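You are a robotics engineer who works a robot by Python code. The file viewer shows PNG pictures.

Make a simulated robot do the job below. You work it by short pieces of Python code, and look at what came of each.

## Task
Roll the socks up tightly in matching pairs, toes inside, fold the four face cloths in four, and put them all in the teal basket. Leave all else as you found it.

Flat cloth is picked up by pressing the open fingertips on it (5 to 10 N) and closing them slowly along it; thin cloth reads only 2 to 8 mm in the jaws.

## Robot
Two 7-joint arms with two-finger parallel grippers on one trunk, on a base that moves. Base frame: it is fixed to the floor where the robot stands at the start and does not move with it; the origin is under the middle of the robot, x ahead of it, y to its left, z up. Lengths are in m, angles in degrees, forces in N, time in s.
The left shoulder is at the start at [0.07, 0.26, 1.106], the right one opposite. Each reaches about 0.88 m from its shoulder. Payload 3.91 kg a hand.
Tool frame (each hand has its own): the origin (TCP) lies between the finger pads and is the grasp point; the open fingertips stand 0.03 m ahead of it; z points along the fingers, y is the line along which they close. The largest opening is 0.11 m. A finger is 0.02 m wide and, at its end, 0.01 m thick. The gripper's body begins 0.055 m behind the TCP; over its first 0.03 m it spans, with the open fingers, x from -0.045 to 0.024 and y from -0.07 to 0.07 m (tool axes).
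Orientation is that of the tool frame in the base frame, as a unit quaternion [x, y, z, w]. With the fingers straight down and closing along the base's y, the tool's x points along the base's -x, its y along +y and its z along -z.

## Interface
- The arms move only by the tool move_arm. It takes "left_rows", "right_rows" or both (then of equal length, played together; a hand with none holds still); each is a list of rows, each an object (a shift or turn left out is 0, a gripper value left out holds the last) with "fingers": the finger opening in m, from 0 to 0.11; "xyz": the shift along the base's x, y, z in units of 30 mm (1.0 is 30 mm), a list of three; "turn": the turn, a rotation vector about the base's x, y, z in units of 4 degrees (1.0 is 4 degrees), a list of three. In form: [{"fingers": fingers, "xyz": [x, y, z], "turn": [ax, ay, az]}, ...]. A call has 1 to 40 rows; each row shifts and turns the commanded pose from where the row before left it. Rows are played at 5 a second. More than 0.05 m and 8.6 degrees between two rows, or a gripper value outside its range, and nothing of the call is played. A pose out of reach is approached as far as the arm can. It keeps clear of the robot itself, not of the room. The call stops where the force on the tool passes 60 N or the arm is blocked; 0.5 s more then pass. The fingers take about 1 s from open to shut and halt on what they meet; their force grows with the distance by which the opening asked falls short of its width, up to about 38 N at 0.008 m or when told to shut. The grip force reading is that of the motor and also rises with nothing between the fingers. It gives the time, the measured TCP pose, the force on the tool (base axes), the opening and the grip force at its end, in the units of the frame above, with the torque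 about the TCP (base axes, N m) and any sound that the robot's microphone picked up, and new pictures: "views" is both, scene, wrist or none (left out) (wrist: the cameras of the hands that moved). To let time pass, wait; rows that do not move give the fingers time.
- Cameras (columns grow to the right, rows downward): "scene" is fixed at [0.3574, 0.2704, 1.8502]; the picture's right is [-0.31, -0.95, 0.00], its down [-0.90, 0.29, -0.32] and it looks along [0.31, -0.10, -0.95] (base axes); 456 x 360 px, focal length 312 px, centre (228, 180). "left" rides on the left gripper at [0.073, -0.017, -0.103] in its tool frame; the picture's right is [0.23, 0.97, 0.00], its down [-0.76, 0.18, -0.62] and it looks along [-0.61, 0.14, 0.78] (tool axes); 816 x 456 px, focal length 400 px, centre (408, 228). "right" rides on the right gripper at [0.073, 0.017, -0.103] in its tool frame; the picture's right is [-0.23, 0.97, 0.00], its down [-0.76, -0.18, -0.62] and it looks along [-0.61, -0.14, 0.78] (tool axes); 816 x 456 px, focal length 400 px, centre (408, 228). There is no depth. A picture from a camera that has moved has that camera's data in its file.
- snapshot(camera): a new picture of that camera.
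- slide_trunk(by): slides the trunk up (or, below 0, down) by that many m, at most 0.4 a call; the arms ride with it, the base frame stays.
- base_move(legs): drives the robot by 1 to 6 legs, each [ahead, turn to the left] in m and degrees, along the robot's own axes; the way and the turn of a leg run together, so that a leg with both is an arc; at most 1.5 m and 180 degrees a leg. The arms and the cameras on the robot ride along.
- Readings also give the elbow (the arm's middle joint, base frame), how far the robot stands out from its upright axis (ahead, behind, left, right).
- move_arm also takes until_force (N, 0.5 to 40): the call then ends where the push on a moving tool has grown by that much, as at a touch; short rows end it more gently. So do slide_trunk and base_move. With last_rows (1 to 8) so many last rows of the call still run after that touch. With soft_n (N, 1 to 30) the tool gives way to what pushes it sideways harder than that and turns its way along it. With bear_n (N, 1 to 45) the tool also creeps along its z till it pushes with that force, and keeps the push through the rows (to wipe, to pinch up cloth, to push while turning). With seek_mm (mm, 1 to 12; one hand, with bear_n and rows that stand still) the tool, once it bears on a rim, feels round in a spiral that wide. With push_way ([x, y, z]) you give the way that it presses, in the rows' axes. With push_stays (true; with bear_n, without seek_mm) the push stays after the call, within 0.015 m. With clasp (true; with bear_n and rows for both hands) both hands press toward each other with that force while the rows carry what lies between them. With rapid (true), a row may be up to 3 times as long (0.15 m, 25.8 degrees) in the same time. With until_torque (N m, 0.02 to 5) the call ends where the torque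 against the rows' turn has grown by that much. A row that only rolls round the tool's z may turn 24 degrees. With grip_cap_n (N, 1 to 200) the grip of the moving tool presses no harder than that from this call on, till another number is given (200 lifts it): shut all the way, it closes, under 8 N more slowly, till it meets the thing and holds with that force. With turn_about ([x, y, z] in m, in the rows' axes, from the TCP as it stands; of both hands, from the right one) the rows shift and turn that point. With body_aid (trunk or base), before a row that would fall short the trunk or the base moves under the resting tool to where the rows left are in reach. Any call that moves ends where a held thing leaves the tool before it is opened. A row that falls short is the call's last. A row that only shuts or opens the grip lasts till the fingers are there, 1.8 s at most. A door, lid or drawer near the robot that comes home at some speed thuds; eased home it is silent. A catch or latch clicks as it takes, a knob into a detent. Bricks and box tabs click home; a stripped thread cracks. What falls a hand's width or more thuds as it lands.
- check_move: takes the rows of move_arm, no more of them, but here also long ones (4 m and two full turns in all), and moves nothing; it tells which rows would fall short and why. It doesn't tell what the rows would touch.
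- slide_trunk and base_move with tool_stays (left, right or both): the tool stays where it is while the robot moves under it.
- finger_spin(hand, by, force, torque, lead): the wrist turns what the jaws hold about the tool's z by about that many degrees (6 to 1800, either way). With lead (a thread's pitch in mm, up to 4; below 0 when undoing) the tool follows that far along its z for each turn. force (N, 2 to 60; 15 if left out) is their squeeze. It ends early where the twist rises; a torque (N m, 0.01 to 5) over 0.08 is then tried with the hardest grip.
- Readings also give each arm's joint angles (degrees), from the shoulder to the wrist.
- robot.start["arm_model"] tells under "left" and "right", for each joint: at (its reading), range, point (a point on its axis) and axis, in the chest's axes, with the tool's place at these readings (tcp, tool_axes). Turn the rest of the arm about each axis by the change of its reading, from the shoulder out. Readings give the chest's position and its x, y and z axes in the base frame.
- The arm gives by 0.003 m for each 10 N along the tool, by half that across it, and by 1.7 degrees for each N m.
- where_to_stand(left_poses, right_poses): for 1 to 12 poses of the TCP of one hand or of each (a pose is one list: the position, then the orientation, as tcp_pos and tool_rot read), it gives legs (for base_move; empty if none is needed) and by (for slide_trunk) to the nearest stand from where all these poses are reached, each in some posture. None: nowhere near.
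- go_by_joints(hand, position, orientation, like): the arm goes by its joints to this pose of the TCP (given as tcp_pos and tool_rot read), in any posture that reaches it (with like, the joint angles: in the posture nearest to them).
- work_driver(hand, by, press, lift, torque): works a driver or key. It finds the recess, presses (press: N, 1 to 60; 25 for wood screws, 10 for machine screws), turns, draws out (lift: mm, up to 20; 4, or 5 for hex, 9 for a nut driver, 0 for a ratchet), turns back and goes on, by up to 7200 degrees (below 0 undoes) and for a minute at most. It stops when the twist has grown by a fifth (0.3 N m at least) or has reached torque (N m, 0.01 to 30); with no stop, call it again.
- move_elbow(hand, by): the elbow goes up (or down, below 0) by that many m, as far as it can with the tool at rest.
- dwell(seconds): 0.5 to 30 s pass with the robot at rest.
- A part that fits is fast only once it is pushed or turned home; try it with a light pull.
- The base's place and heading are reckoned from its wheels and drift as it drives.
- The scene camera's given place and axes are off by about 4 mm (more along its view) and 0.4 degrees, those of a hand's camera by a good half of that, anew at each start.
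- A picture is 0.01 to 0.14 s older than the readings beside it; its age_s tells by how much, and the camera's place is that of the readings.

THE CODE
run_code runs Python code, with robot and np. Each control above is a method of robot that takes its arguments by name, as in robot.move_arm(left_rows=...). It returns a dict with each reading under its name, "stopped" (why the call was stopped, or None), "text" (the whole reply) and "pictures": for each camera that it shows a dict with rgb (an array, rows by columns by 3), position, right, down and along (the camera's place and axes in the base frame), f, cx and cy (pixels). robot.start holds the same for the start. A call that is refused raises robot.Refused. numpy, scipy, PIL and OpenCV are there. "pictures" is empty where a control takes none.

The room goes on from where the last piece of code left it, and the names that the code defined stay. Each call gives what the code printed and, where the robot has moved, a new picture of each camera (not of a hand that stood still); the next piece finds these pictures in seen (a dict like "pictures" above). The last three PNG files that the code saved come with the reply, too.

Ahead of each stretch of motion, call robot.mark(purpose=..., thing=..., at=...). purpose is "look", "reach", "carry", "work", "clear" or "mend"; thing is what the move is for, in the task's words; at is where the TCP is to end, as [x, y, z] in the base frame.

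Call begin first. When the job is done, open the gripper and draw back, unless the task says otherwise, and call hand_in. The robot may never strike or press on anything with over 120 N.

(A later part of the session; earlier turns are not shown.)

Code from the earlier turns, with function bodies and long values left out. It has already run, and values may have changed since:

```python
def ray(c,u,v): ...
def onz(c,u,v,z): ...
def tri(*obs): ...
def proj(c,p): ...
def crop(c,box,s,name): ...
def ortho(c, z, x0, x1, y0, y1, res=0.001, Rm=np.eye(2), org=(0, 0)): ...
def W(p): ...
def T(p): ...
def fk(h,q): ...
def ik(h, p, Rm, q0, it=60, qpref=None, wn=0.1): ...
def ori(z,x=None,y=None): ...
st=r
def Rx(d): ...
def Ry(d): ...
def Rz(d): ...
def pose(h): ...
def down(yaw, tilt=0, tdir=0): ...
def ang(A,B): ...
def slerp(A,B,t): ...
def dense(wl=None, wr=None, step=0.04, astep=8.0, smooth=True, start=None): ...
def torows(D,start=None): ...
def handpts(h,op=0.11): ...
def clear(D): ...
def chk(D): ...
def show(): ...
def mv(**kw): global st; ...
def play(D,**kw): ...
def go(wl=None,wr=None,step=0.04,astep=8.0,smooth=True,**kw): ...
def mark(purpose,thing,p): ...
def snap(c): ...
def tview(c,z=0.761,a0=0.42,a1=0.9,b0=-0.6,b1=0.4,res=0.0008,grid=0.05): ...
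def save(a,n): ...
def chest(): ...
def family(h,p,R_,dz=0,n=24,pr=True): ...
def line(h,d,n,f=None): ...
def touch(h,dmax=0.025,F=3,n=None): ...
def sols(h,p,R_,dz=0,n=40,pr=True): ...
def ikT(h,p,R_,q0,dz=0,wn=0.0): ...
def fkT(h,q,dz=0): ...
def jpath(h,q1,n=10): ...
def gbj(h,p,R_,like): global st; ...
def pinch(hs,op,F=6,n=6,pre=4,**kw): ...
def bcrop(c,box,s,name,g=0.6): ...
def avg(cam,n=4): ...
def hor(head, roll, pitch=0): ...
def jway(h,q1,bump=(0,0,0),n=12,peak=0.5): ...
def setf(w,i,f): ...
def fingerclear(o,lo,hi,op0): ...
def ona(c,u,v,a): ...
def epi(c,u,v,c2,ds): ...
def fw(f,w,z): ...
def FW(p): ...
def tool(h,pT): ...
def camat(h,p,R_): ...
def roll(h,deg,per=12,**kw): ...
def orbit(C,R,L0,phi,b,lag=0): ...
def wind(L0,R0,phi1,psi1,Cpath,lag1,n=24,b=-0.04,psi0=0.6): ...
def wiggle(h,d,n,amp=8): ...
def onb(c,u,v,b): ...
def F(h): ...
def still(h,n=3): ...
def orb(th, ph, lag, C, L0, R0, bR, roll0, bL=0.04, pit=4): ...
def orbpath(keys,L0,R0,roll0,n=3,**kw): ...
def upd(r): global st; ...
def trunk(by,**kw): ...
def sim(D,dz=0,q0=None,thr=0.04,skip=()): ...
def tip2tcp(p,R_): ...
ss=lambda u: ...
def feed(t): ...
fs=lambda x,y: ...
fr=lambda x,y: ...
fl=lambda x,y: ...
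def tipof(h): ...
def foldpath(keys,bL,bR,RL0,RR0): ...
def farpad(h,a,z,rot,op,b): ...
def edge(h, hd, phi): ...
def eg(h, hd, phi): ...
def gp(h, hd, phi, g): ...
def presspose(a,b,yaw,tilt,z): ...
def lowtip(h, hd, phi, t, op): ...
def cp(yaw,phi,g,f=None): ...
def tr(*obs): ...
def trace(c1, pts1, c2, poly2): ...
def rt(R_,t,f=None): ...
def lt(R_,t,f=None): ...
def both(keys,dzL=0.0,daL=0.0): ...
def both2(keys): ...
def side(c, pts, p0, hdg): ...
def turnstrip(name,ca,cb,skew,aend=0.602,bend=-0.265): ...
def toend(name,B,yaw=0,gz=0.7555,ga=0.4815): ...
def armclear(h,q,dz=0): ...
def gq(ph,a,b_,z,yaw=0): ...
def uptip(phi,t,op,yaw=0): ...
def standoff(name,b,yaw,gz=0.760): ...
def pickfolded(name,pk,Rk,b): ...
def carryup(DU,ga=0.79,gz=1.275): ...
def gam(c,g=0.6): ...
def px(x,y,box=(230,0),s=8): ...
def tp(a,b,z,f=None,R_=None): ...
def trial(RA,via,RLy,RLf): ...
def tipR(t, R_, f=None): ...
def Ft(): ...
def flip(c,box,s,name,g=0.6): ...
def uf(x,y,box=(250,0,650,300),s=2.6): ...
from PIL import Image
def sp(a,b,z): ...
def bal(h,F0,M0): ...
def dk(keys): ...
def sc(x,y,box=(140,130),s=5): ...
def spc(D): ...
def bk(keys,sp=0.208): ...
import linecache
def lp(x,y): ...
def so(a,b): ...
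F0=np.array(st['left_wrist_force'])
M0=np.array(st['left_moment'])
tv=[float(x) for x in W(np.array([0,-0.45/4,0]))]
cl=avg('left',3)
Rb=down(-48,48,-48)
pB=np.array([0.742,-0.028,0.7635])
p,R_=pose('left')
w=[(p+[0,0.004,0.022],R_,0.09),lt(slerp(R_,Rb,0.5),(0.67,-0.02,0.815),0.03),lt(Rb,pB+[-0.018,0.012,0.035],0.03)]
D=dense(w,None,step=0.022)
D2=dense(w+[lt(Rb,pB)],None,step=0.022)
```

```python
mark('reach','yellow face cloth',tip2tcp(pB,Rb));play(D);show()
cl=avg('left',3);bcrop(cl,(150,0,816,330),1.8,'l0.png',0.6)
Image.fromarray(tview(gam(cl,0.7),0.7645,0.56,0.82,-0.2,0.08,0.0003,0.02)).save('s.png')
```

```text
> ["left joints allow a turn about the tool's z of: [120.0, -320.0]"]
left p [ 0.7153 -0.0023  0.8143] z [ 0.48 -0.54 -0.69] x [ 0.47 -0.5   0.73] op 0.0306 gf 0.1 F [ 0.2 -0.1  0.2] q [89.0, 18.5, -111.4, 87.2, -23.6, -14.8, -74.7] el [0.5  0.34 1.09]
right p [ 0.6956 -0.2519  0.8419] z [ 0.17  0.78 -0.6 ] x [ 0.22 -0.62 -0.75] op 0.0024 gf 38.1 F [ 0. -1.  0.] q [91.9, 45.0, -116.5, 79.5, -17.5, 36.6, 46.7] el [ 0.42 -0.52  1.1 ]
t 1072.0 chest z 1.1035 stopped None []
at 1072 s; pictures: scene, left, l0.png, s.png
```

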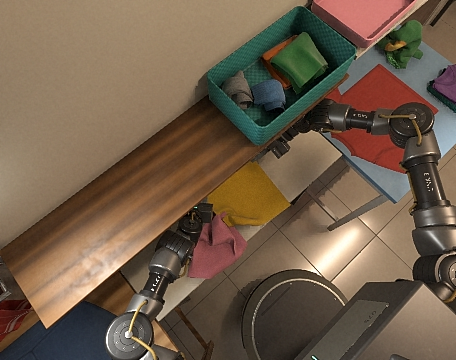

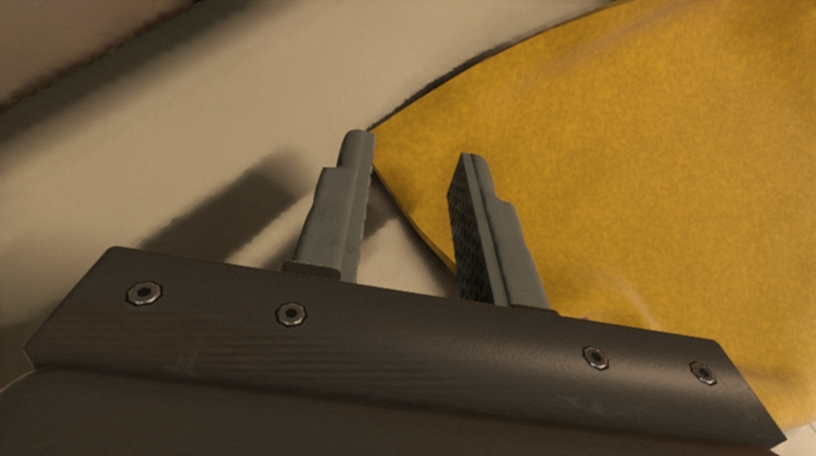

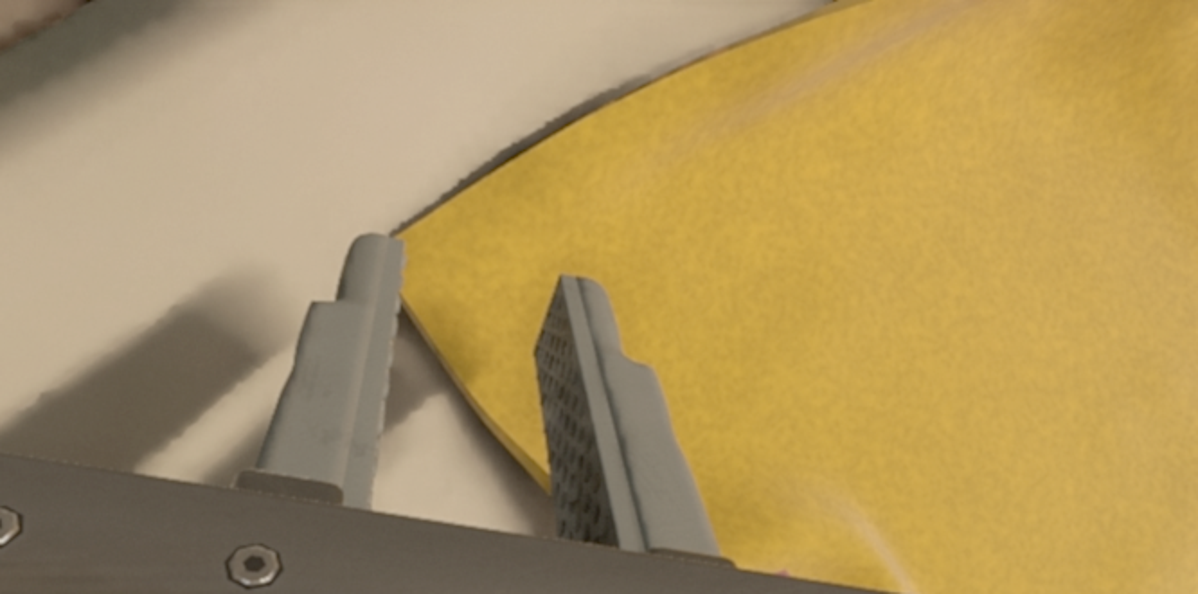

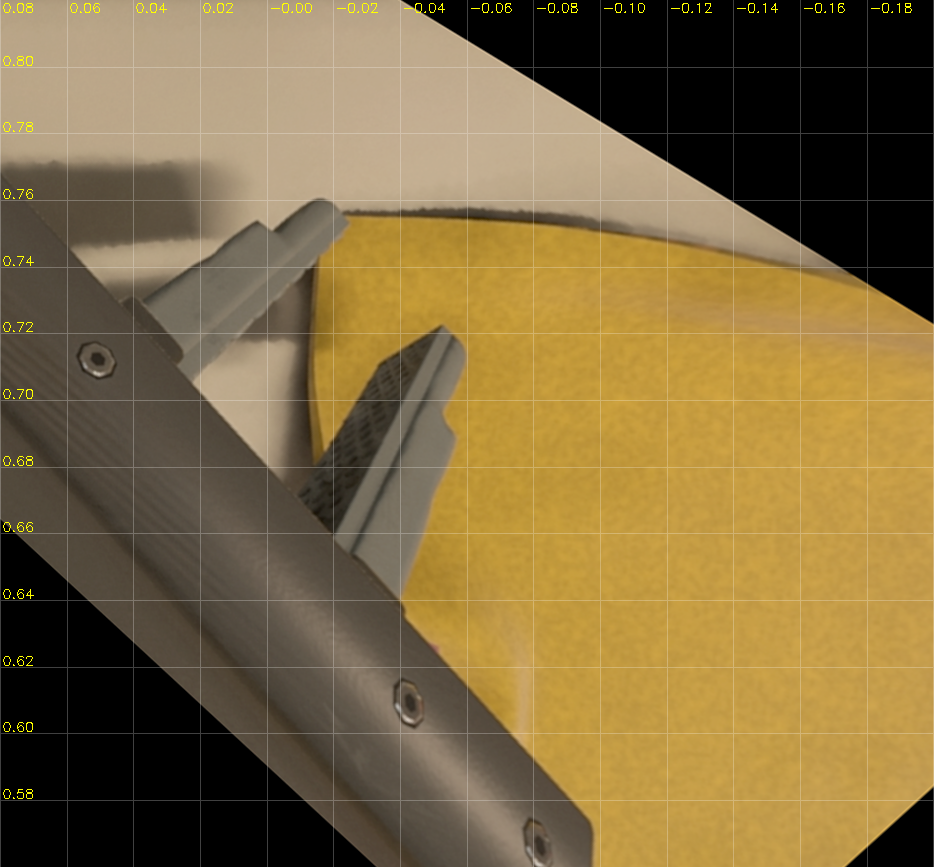

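```python
pB=np.array([0.736,-0.034,0.7635]);Rb=down(-47,48,-47)
F0=np.array(st['left_wrist_force']);M0=np.array(st['left_moment'])
go([lt(Rb,pB+[-0.002,0.002,0.012],0.03),lt(Rb,pB+[0,0,0.0015],0.03)],None,step=0.014)
mark('work','yellow face cloth',pose('left')[0])
mv(left_rows=[{}]*4,bear_n=7.5,push_way=[0,0,-1]);print(tipof('left'));bal('left',F0,M0)
```

```text
> ["left joints allow a turn about the tool's z of: [120.0, -330.0]"]
  > ["left joints allow a turn about the tool's z of: [120.0, -330.0]"]
[ 0.7358 -0.0349  0.7632]
F [-0.95  1.07  8.  ] M [-0.046  0.02  -0.04 ] load offset along +y 0.0059
at 1075 s; pictures: scene, left
```

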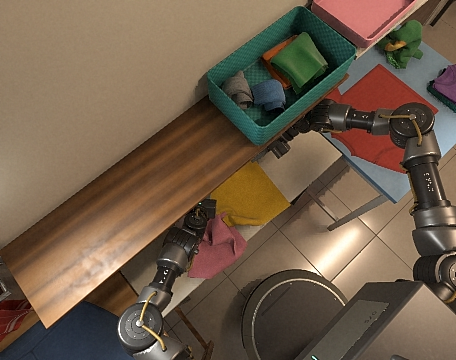

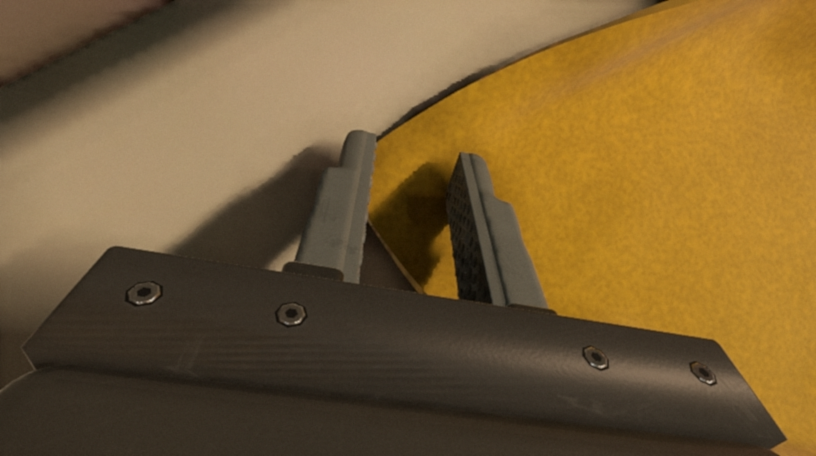

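```python
mv(left_rows=[{'fingers':f} for f in(0.025,0.02,0.015,0.0,0.0)],bear_n=7.5,push_way=[0,0,-1]);show()
cl=avg('left',2);bcrop(cl,(250,0,650,300),2.4,'l0.png',0.6)
cs=avg('scene',4);Image.fromarray(tview(gam(cs,0.7),0.765,0.42,0.73,-0.3,0.26,0.0005)).save('s.png')
```

```text
> ["left joints allow a turn about the tool's z of: [120.0, -330.0]"]
left p [ 0.725  -0.0236  0.7906] z [ 0.51 -0.54 -0.66] x [ 0.46 -0.48  0.75] op 0.0054 gf 4.1 F [-0.4  0.7  7.7] q [85.3, 15.0, -111.6, 82.1, -20.0, -16.5, -76.8] el [0.5  0.32 1.06]
right p [ 0.6951 -0.252   0.8421] z [ 0.17  0.79 -0.59] x [ 0.22 -0.62 -0.76] op 0.0024 gf 37.9 F [ 0.  -0.7 -0.2] q [91.9, 45.0, -116.5, 79.5, -17.5, 36.6, 46.7] el [ 0.42 -0.52  1.1 ]
t 1081.3 chest z 1.1034 stopped None []
at 1081 s; pictures: scene, left, l0.png, s.png
```

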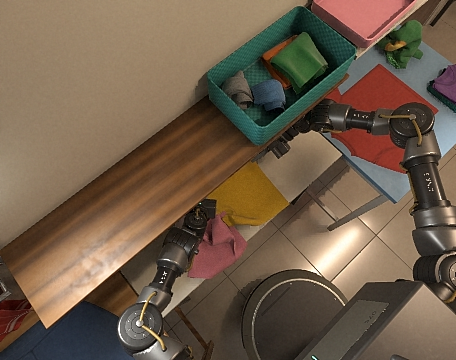

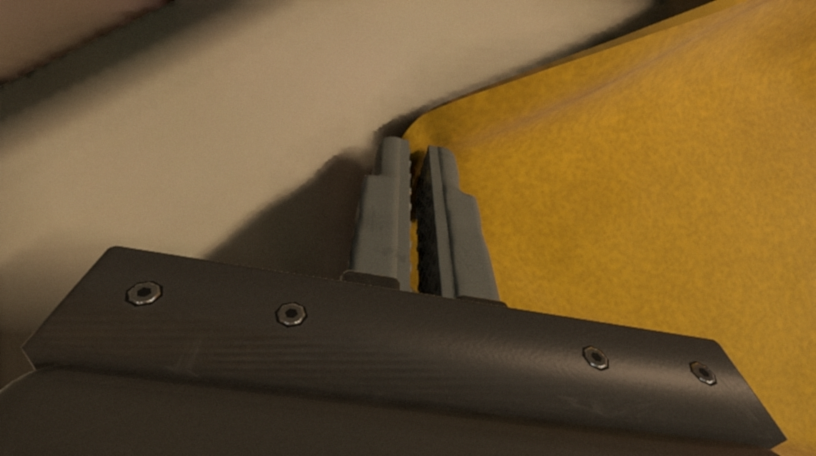

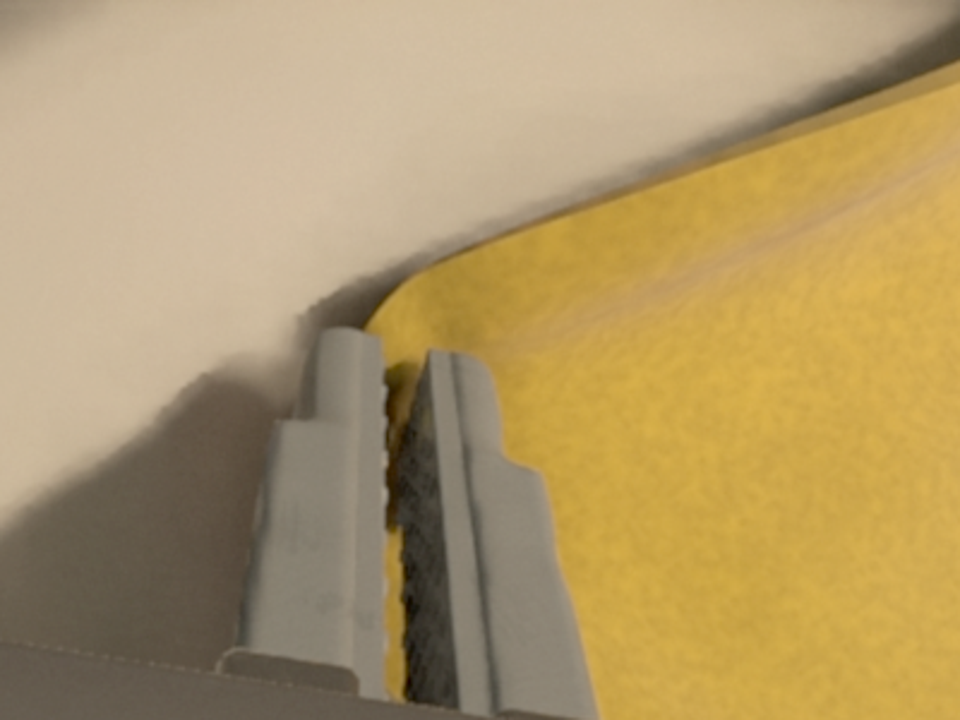

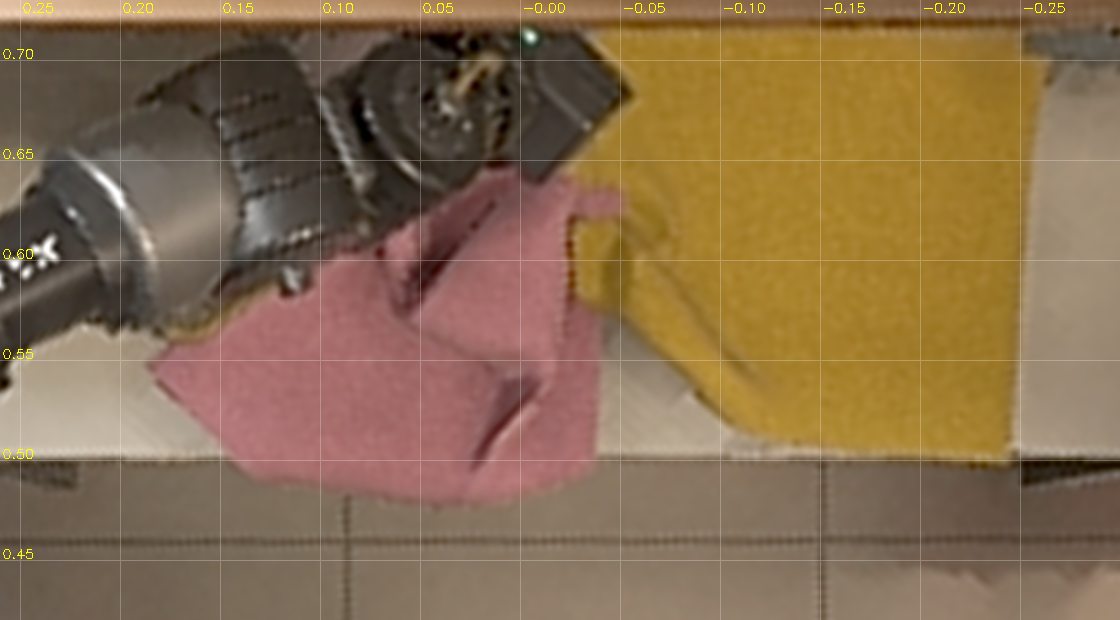

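```python
r=mv(left_rows=[{'fingers':0.0}],grip_cap_n=30);print(st['left_opening'],st['left_finger_force'],st['clock'])
```

```text
> ["left joints allow a turn about the tool's z of: [120.0, -330.0]"]
0.0027 28.8 1082.0
at 1082 s; pictures: scene
```

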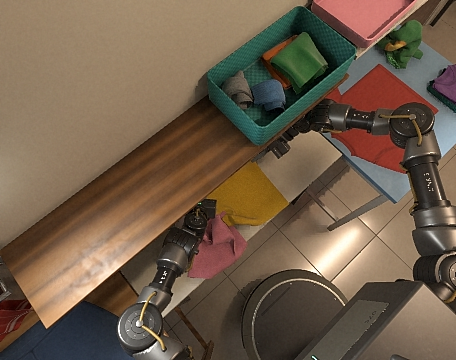

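```python
def fk(keys):
    wl=[];wr=[]
    for (aL,bL_,zL,yl),(aR,bR_,zR),rot in keys:
        wl.append(lt(Ry(-rot)@down(yl,62 if yl<-80 else 56,yl),(aL,bL_,zL)));wr.append(rt(eg('right',52,90-rot),(aR,bR_,zR)))
    return wl,wr
K1=[((0.725,-0.033,0.795,-62),(0.697,-0.229,0.833),14),((0.695,-0.032,0.828,-82),(0.68,-0.231,0.848),12),((0.655,-0.031,0.848,-90),(0.642,-0.233,0.864),12),((0.612,-0.03,0.843,-90),(0.594,-0.233,0.856),15),((0.572,-0.03,0.812,-90),(0.545,-0.233,0.818),16)]
wl,wr=fk(K1);wl[0]=lt(down(-62,53,-62),(0.725,-0.033,0.795))
D=dense(wl,wr,step=0.014,astep=5);chk(D);sim(D)
print([round(float(np.linalg.norm((a[0]+a[1]@np.array([-0.01,0,0.03]))-(b[0]+b[1]@np.array([0,0,0.03])))),3) for a,b in zip(D['left'],D['right'])],np.linalg.norm(tipof('left')-pose('right')[0]-0.03*pose('right')[1][:,2]))
```

```text
rows 20 clear {} | every row is in reach
Traceback (most recent call last):
  File "code421", line 8, in <module>
    D=dense(wl,wr,step=0.014,astep=5);chk(D);sim(D)
                                             ~~~^^^
  File "code123", line 8, in sim
    q,e,er=ikT(h,p,R_,q,dz=dz);me=max(me,e,er/1000);mm=min(mm,np.minimum(q-rg[:,0],rg[:,1]-q).min())
           ~~~^^^^^^^^^^^^^^^^
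  File "code16", line 3, in ikT
    c,C=chest();c=c+[0,0,dz];q,e,er,pts=ik(h,C.T@(np.array(p)-c),C.T@R_,q0,wn=wn);return q,e,er
                                        ~~^^^^^^^^^^^^^^^^^^^^^^^^^^^^^^^^^^^^^^^
  File "code5", line 17, in ik
    pp,RR,pts,axs=fk(h,q)
                  ~~^^^^^
TypeError: fk() takes 1 positional argument but 2 were given
at 1082 s; pictures: scene
```

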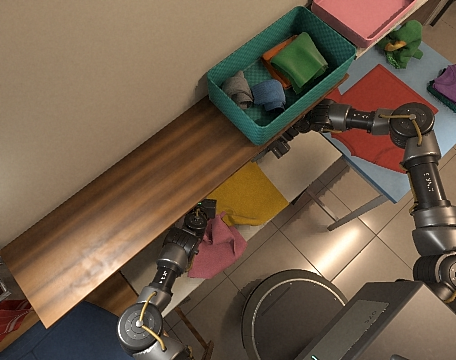

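```python
foldk=fk
import ast
src=''.join(linecache.getlines('code5'))
for n in ast.parse(src).body:
    if isinstance(n,ast.FunctionDef) and n.name=='fk':exec(ast.get_source_segment(src,n),globals())
sim(D)
def tsp(D): print([round(float(np.linalg.norm((a[0]+a[1]@np.array([-0.01,0,0.03]))-(b[0]+b[1]@np.array([0,0,0.03])))),3) for a,b in zip(D['left'],D['right'])])
tsp(D);print(np.linalg.norm(tipof('left')-pose('right')[0]-0.03*pose('right')[1][:,2]))
```

```text
left q [  87.   31. -119.  107.    1.    2. -121.] el [0.47 0.42 1.07] err 0.0 margin 28 {'table': (0.011, 0), 'shelf': (0.029, 11)}
right q [  94.   64. -120.  114.  -18.   18.   44.] el [ 0.32 -0.6   1.1 ] err 0.0 margin 27 {'shelf': (-0.002, 8), 'bFront': (0.017, 8)}
[0.204, 0.203, 0.202, 0.201, 0.201, 0.201, 0.201, 0.201, 0.201, 0.202, 0.202, 0.203, 0.203, 0.204, 0.204, 0.204, 0.204, 0.205, 0.205, 0.205]
0.2058495460255483
at 1082 s; pictures: none, as the robot has not moved
```

```python
for i,(hd_,k) in enumerate(zip((55,57,57,55,52),K1)):wr[i]=rt(eg('right',hd_,90-k[2]),k[1])
D=dense(wl,wr,step=0.014,astep=5);print(clear(D));sim(D)
mark('work','yellow face cloth',wr[-1][0]);play(D);show()
cl=avg('left',2);cr=avg('right',2);cs=avg('scene',5)
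bcrop(cl,(200,0,716,330),2.3,'l0.png',0.6)
flip(cr,(150,0,650,260),2.4,'r.png',0.55)
Image.fromarray(tview(gam(cs,0.7),0.77,0.42,0.73,-0.3,0.26,0.0005)).save('s.png')
```

```text
{}
left q [  87.   31. -119.  107.    1.    2. -121.] el [0.47 0.42 1.07] err 0.0 margin 28 {'table': (0.011, 0), 'shelf': (0.029, 11)}
right q [  93.   64. -119.  114.  -18.   18.   44.] el [ 0.32 -0.6   1.1 ] err 0.0 margin 28 {'shelf': (0.014, 8), 'bFront': (0.033, 7)}
  > ["left joints allow a turn about the tool's z of: [80.0, -330.0]", "right joints allow a turn about the tool's z of: [150.0, -240.0]", 'stopped in row 8 (left hand): the held thing left the tool; the commanded pose is now the measured one']
left p [ 0.6926 -0.0116  0.8406] z [ 0.25 -0.84 -0.47] x [-0.05 -0.5   0.87] op 0.0 gf 10.5 F [-0.1 -1.   0.3] q [86.3, 24.1, -113.8, 84.5, -3.3, 10.5, -107.9] el [0.48 0.38 1.07]
right p [ 0.6795 -0.2559  0.8615] z [ 0.12  0.83 -0.54] x [ 0.18 -0.56 -0.81] op 0.0024 gf 38.1 F [-0.  -0.8 -0.5] q [92.1, 47.5, -114.4, 80.8, -18.2, 41.9, 49.0] el [ 0.41 -0.53  1.1 ]
t 1083.9 chest z 1.1034 stopped stopped in row 8 (left hand): the held thing left the tool; the commanded pose is now the measured one []
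at 1085 s; pictures: scene, right, left, l0.png, r.png, s.png
```

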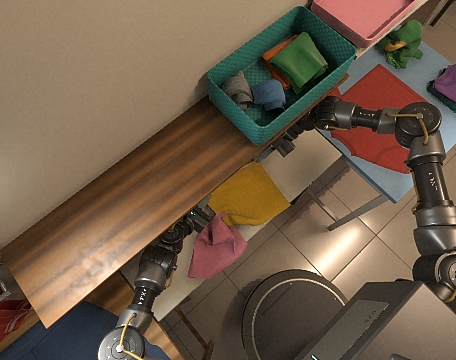

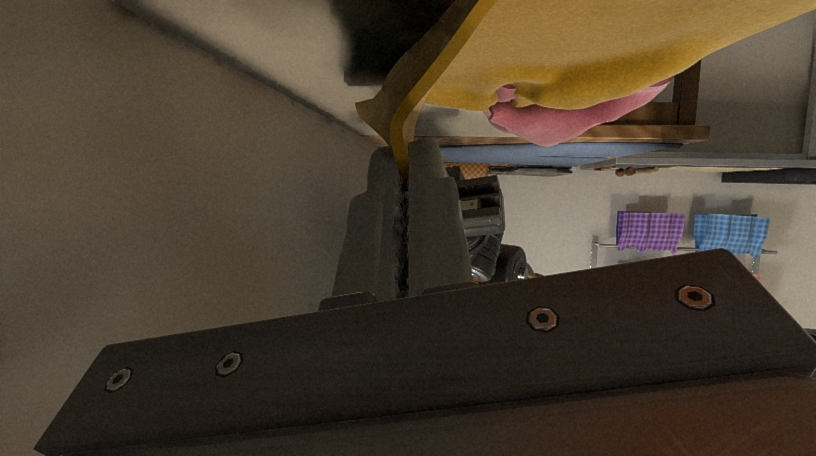

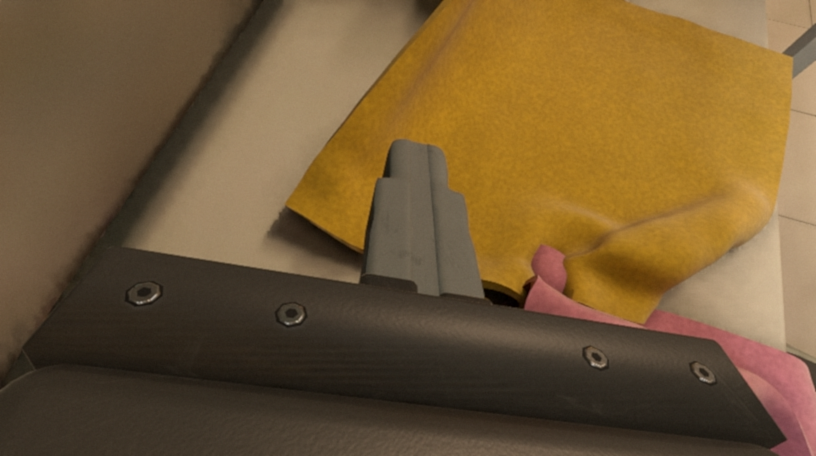

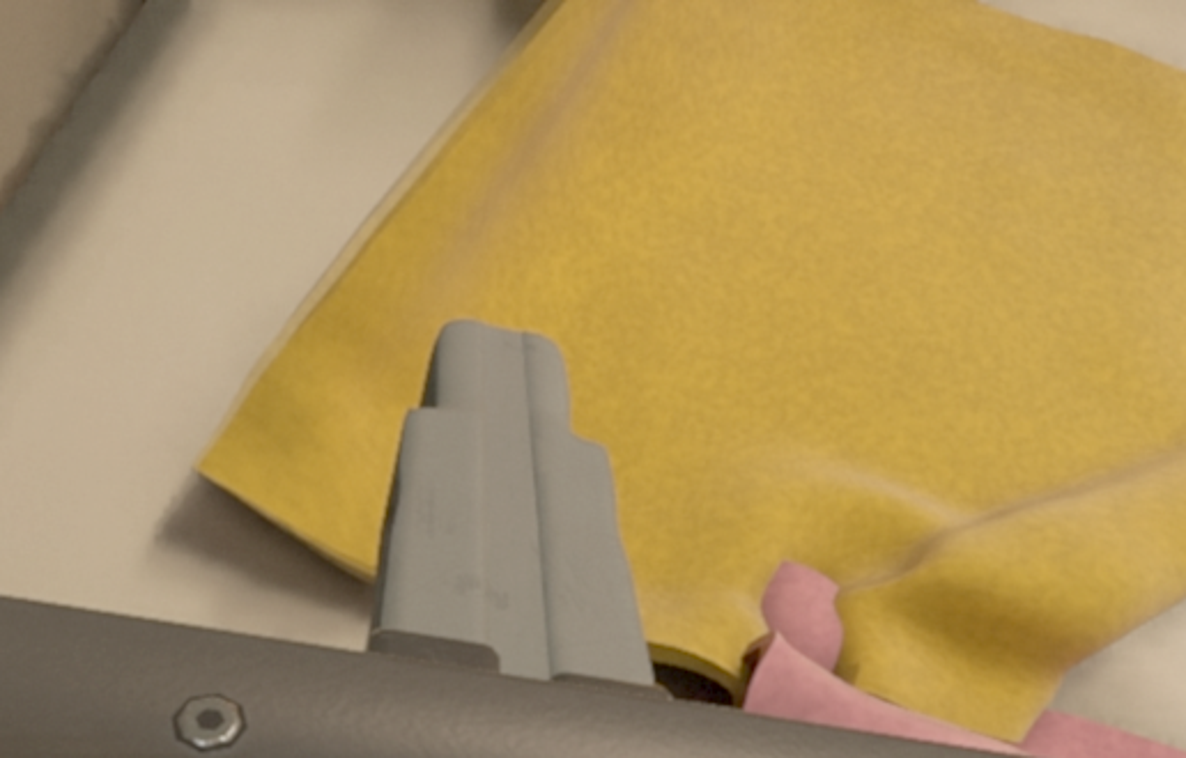

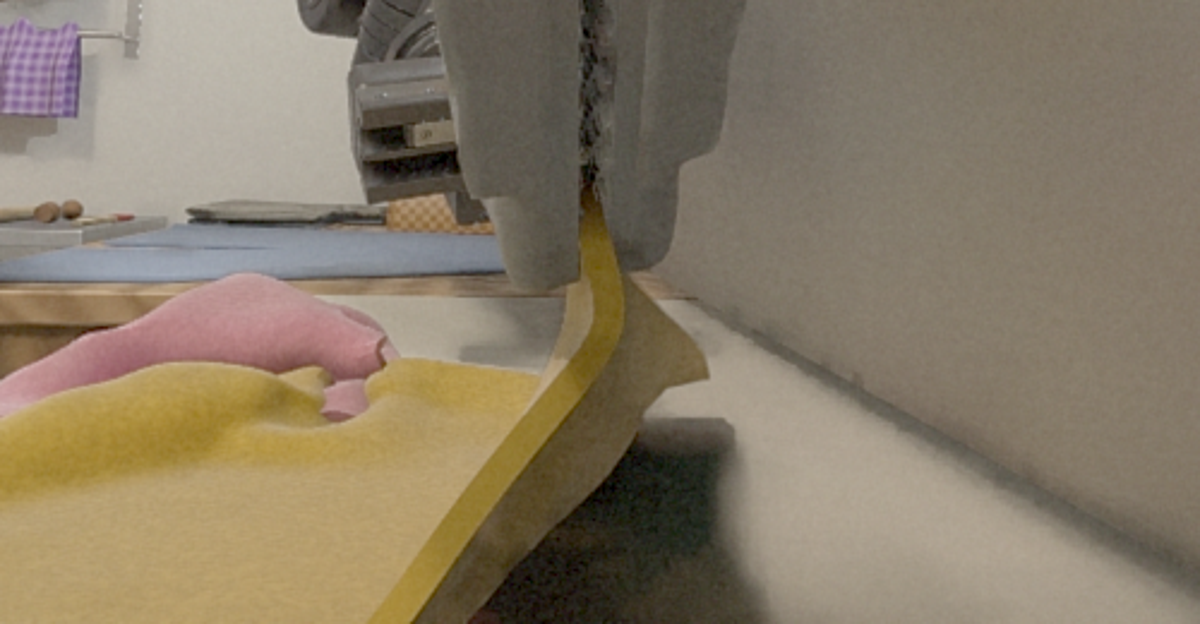

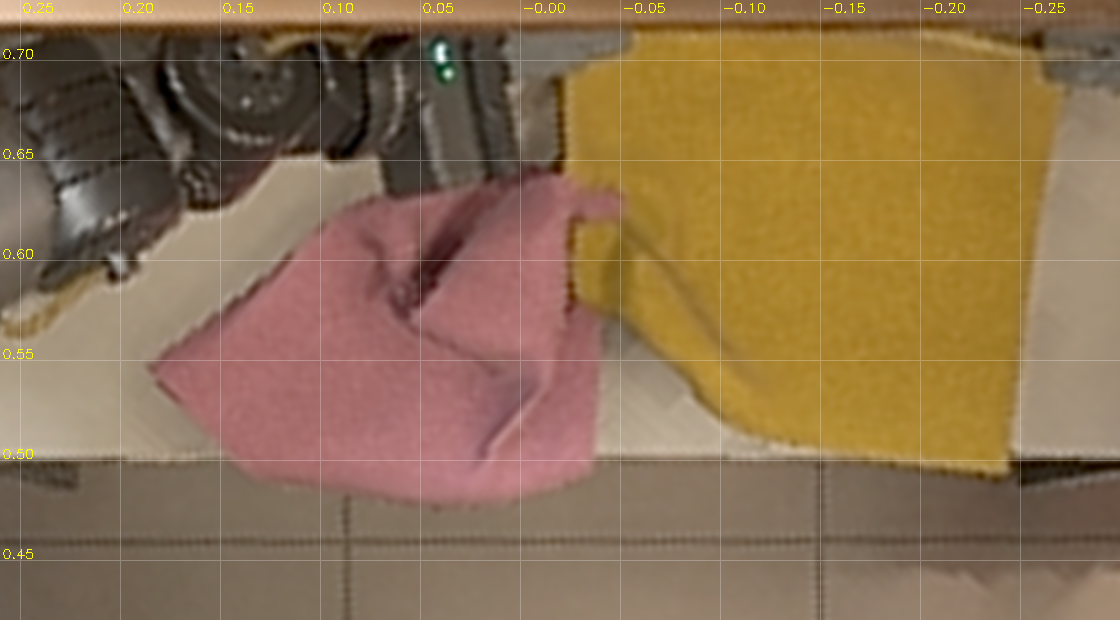

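```python
cl=avg('left',2);cr=avg('right',2)
B3,e=tr((cl,285,205),(cr,355,103));print(B3,e)
bcrop(cl,(200,100,500,300),3,'l0.png',0.6)
for tl in(28,34):
    Rb=down(-50,tl,-45);pB=np.array([0.725,-0.042,0.7635])
    w=[lt(slerp(pose('left')[1],Rb,0.7),(0.71,-0.03,0.815),0.042),lt(Rb,pB+[-0.003,0.002,0.03],0.042),lt(Rb,pB,0.042)]
    D=dense(w,None,step=0.02);print(tl,clear(D));sim(D)
```

```text
[ 0.7576 -0.025   0.7802] [0.0007, 0.0007]
28 {}
left q [  94.    2. -116.   69.  -41.    0.  -68.] el [0.51 0.23 1.11] err 0.0 margin 25 {'shelf': (-0.035, 5), 'table': (-0.002, 7)}
34 {}
left q [  92.    6. -114.   75.  -36.   -7.  -69.] el [0.51 0.26 1.1 ] err 0.0 margin 29 {'shelf': (-0.019, 4), 'table': (-0.001, 6)}
at 1085 s; pictures: l0.png
```

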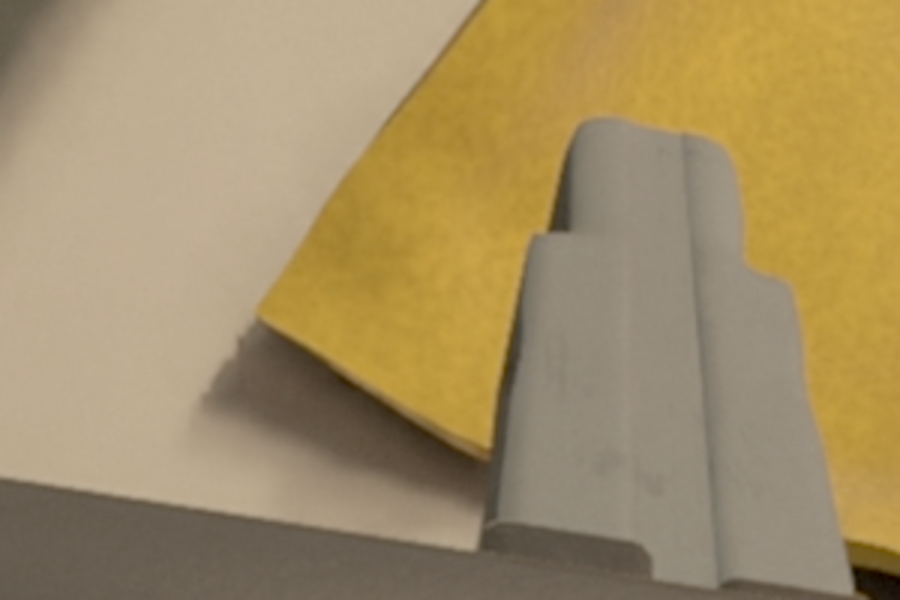

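```python
for yw,tl in[(-45,40),(-45,44),(-35,38),(-35,41),(-28,38)]:
    Rb=down(yw,tl,yw);pB=np.array([0.739,-0.047,0.7635])
    w=[lt(slerp(pose('left')[1],Rb,0.55),(0.712,-0.036,0.805),0.042),lt(Rb,pB+[-0.004,0.002,0.024],0.042),lt(Rb,pB,0.042)]
    D=dense(w,None,step=0.02);print(yw,tl,clear(D));sim(D)
```

```text
-45 40 {}
left q [  89.    8. -112.   75.  -31.  -11.  -70.] el [0.51 0.28 1.08] err 0.0 margin 31 {'shelf': (0.001, 5), 'table': (-0.0, 6)}
-45 44 {}
left q [  87.   11. -111.   78.  -27.  -15.  -72.] el [0.5  0.29 1.07] err 0.0 margin 34 {'shelf': (0.015, 4), 'table': (0.0, 6)}
-35 38 {}
left q [  89.    6. -110.   75.  -39.  -17.  -59.] el [0.51 0.26 1.08] err 0.0 margin 29 {'shelf': (-0.002, 6), 'table': (-0.0, 7)}
-35 41 {}
left q [  87.    7. -109.   78.  -36.  -21.  -60.] el [0.51 0.27 1.08] err 0.0 margin 30 {'shelf': (0.008, 6), 'table': (0.0, 7)}
-28 38 {}
left q [  88.    4. -108.   75.  -43.  -22.  -52.] el [0.51 0.25 1.08] err 0.0 margin 27 {'shelf': (-0.001, 7), 'table': (-0.0, 8)}
at 1085 s; pictures: none, as the robot has not moved
```

```python
Rb=down(-46,43,-46);pB=np.array([0.7355,-0.046,0.7635])
w=[lt(slerp(pose('left')[1],Rb,0.6),(0.712,-0.036,0.807),0.044),lt(Rb,pB+[-0.003,0.001,0.024],0.044),lt(Rb,pB+[0,0,0.002],0.044)]
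D=dense(w,None,step=0.014);print(clear(D));sim(D)
mark('mend','yellow face cloth',w[-1][0]);play(D,grip_cap_n=200)
F0=np.array(st['left_wrist_force']);M0=np.array(st['left_moment'])
mv(left_rows=[{}]*4,bear_n=8,push_way=[0,0,-1]);print(tipof('left'));bal('left',F0,M0)
cl=avg('left',2);bcrop(cl,(250,0,650,300),2.4,'l0.png',0.6)
```

```text
{}
left q [  88.   11. -111.   78.  -28.  -14.  -72.] el [0.51 0.29 1.08] err 0.0 margin 34 {'shelf': (0.009, 4), 'table': (0.002, 6)}
  > ["left joints allow a turn about the tool's z of: [120.0, -330.0]"]
  > ["left joints allow a turn about the tool's z of: [120.0, -330.0]"]
[ 0.7356 -0.0463  0.7631]
F [0.26 0.1  6.4 ] M [-0.072 -0.067 -0.01 ] load offset along +y 0.0016
at 1088 s; pictures: scene, left, l0.png
```

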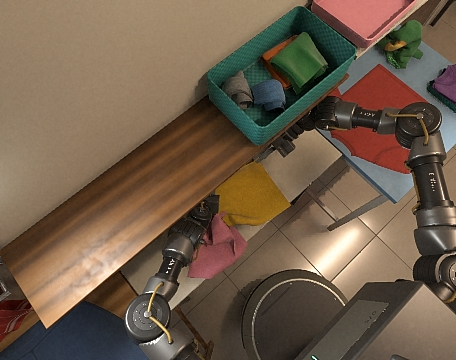

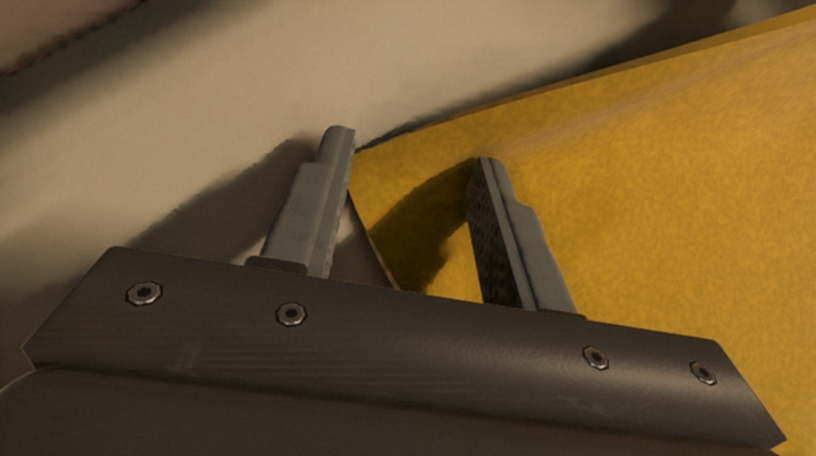

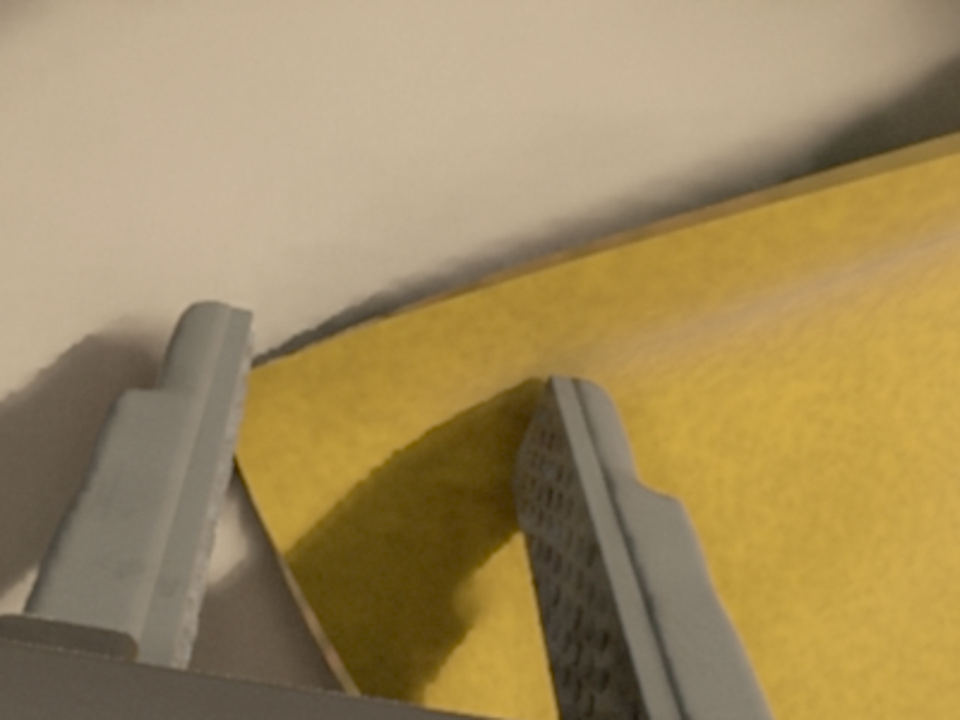

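```python
mv(left_rows=[{'fingers':0.044}]+[{'fingers':f} for f in(0.037,0.03,0.023,0.016,0.0)],bear_n=8,push_way=[0,0,-1]);show()
cl=avg('left',2);bcrop(cl,(250,0,650,300),2.4,'l0.png',0.6)
flip(avg('right',2),(250,0,650,260),2.8,'r.png',0.55)
```

```text
> ["left joints allow a turn about the tool's z of: [120.0, -330.0]"]
left p [ 0.726  -0.0374  0.7917] z [ 0.48 -0.5  -0.73] x [ 0.5  -0.52  0.69] op 0.0068 gf 5.4 F [-0.  -1.6  7.5] q [86.7, 11.1, -110.3, 78.3, -27.6, -14.0, -73.2] el [0.5  0.29 1.07]
right p [ 0.6792 -0.2557  0.8613] z [ 0.12  0.83 -0.54] x [ 0.18 -0.56 -0.81] op 0.0024 gf 38.1 F [ 0.7  0.8 -1.3] q [92.0, 47.4, -114.4, 80.8, -18.2, 41.8, 49.0] el [ 0.41 -0.53  1.1 ]
t 1094.5 chest z 1.1035 stopped None []
at 1095 s; pictures: scene, left, l0.png, r.png
```

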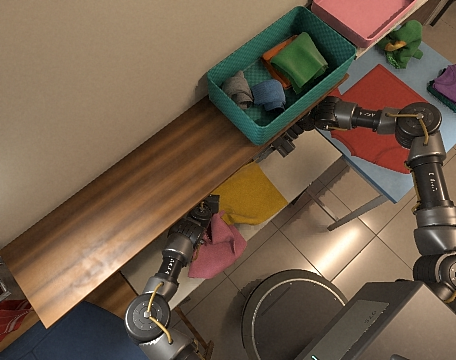

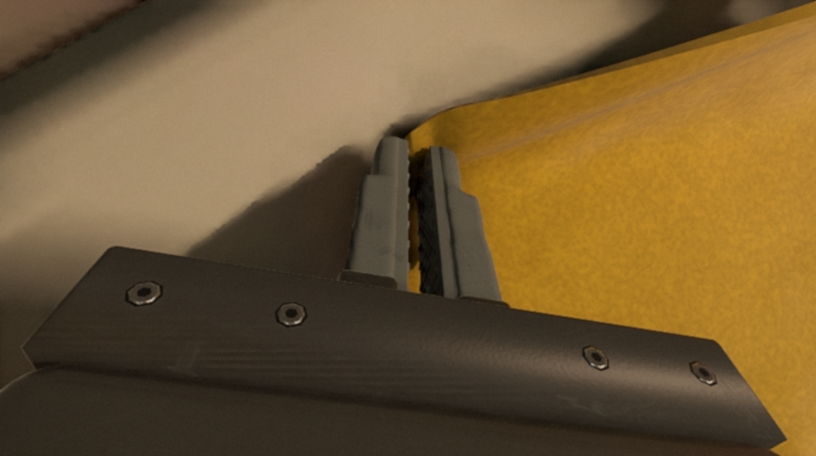

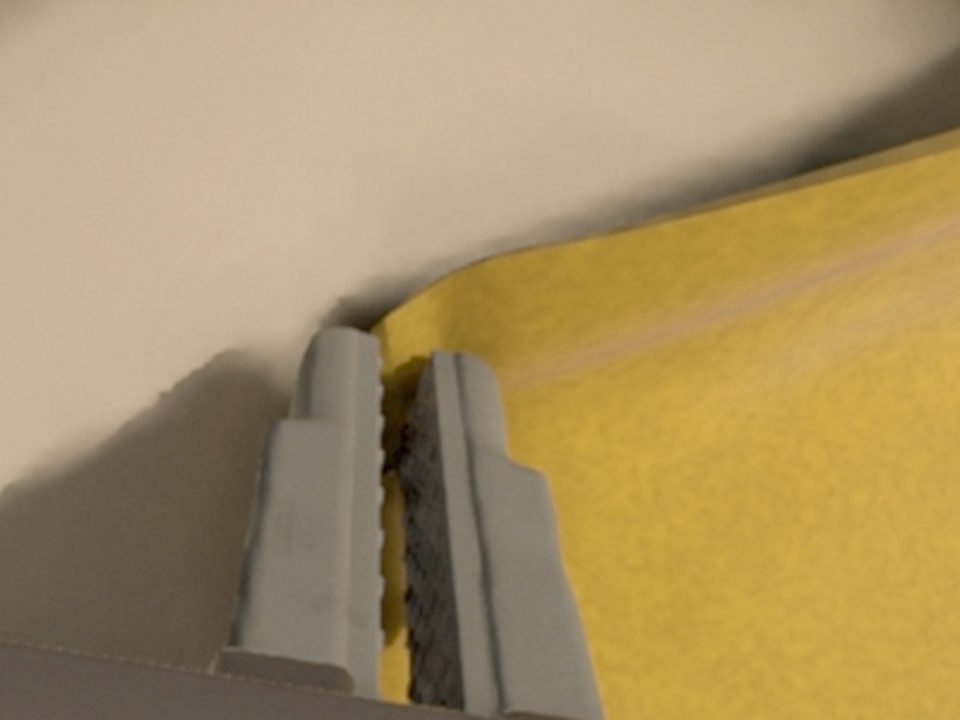

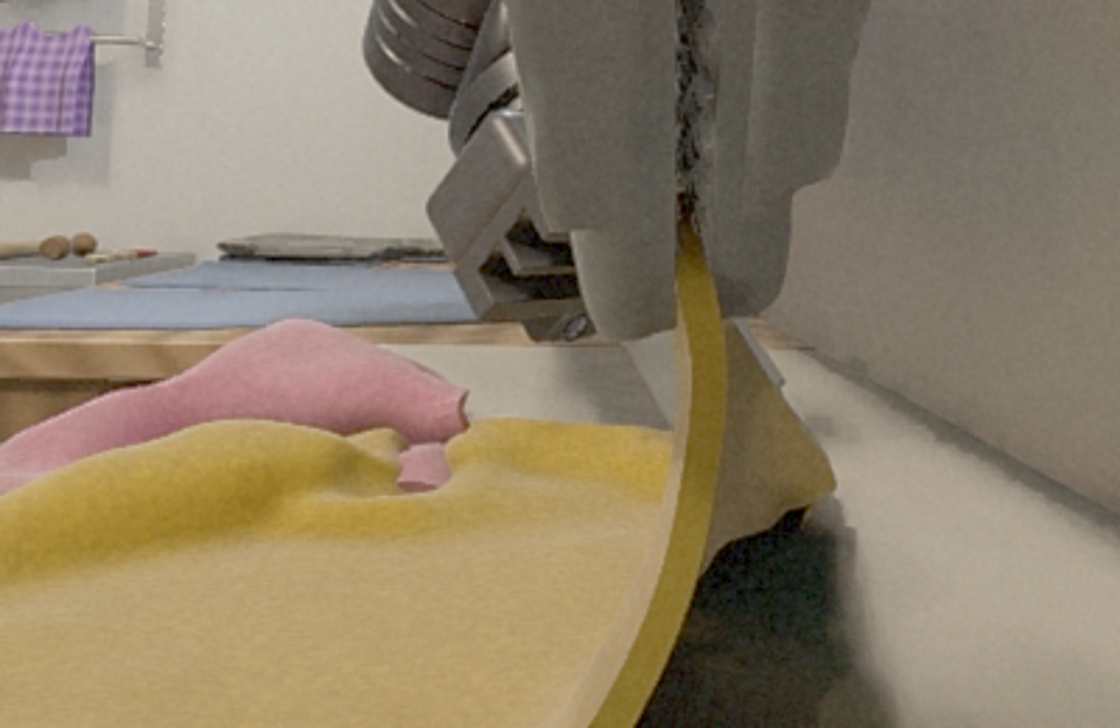

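```python
mv(left_rows=[{'fingers':0.0}],grip_cap_n=12);print(st['left_opening'],st['left_finger_force'])
K1=[((0.725,-0.043,0.795,-62),(0.685,-0.231,0.846),12),((0.695,-0.04,0.822,-82),(0.672,-0.232,0.852),12),((0.657,-0.039,0.84,-90),(0.64,-0.233,0.864),12),((0.617,-0.039,0.836,-90),(0.594,-0.233,0.856),15),((0.58,-0.039,0.81,-90),(0.545,-0.233,0.818),16)]
wl,wr=foldk(K1);wl[0]=lt(down(-60,50,-60),(0.725,-0.043,0.795))
for i,(hd_,k) in enumerate(zip((56,57,57,55,52),K1)):wr[i]=rt(eg('right',hd_,90-k[2]),k[1])
D=dense(wl,wr,step=0.014,astep=5);print(clear(D));sim(D);tsp(D)
mark('work','yellow face cloth',wr[-1][0]);play(D);show()
cl=avg('left',2);cr=avg('right',2);cs=avg('scene',5)
bcrop(cl,(200,0,716,330),2.3,'l0.png',0.6)
flip(cr,(150,0,650,260),2.4,'r.png',0.55)
Image.fromarray(tview(gam(cs,0.7),0.77,0.42,0.73,-0.3,0.26,0.0005)).save('s.png')
```

```text
> ["left joints allow a turn about the tool's z of: [120.0, -330.0]"]
0.0051 13.9
{}
left q [  86.   30. -117.  105.   -0.    2. -121.] el [0.47 0.41 1.07] err 0.0 margin 30 {'table': (0.01, 0), 'shelf': (0.022, 2)}
right q [  93.   64. -118.  114.  -19.   18.   44.] el [ 0.32 -0.6   1.1 ] err 0.0 margin 29 {'shelf': (0.011, 2), 'bFront': (0.029, 2)}
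[0.204, 0.201, 0.199, 0.198, 0.197, 0.197, 0.196, 0.196, 0.196, 0.196, 0.196, 0.196, 0.196, 0.196, 0.196, 0.196, 0.197, 0.197, 0.197, 0.197]
  > ["left joints allow a turn about the tool's z of: [60.0, -310.0]", "right joints allow a turn about the tool's z of: [130.0, -220.0]"]
left p [ 0.574  -0.0157  0.8279] z [ 0.13 -0.88 -0.46] x [-0.24 -0.48  0.85] op 0.0048 gf 9.2 F [-0.2 -1.4 -0.1] q [85.3, 30.0, -116.8, 105.3, -0.9, 1.6, -121.6] el [0.47 0.41 1.06]
right p [ 0.54   -0.2569  0.8352] z [ 0.17  0.79 -0.59] x [ 0.22 -0.62 -0.76] op 0.0024 gf 37.9 F [ 0.2 -0.6 -0.1] q [92.8, 64.0, -118.0, 113.8, -18.9, 18.0, 43.8] el [ 0.32 -0.6   1.1 ]
t 1099.9 chest z 1.1036 stopped None []
at 1100 s; pictures: scene, right, left, l0.png, r.png, s.png
```

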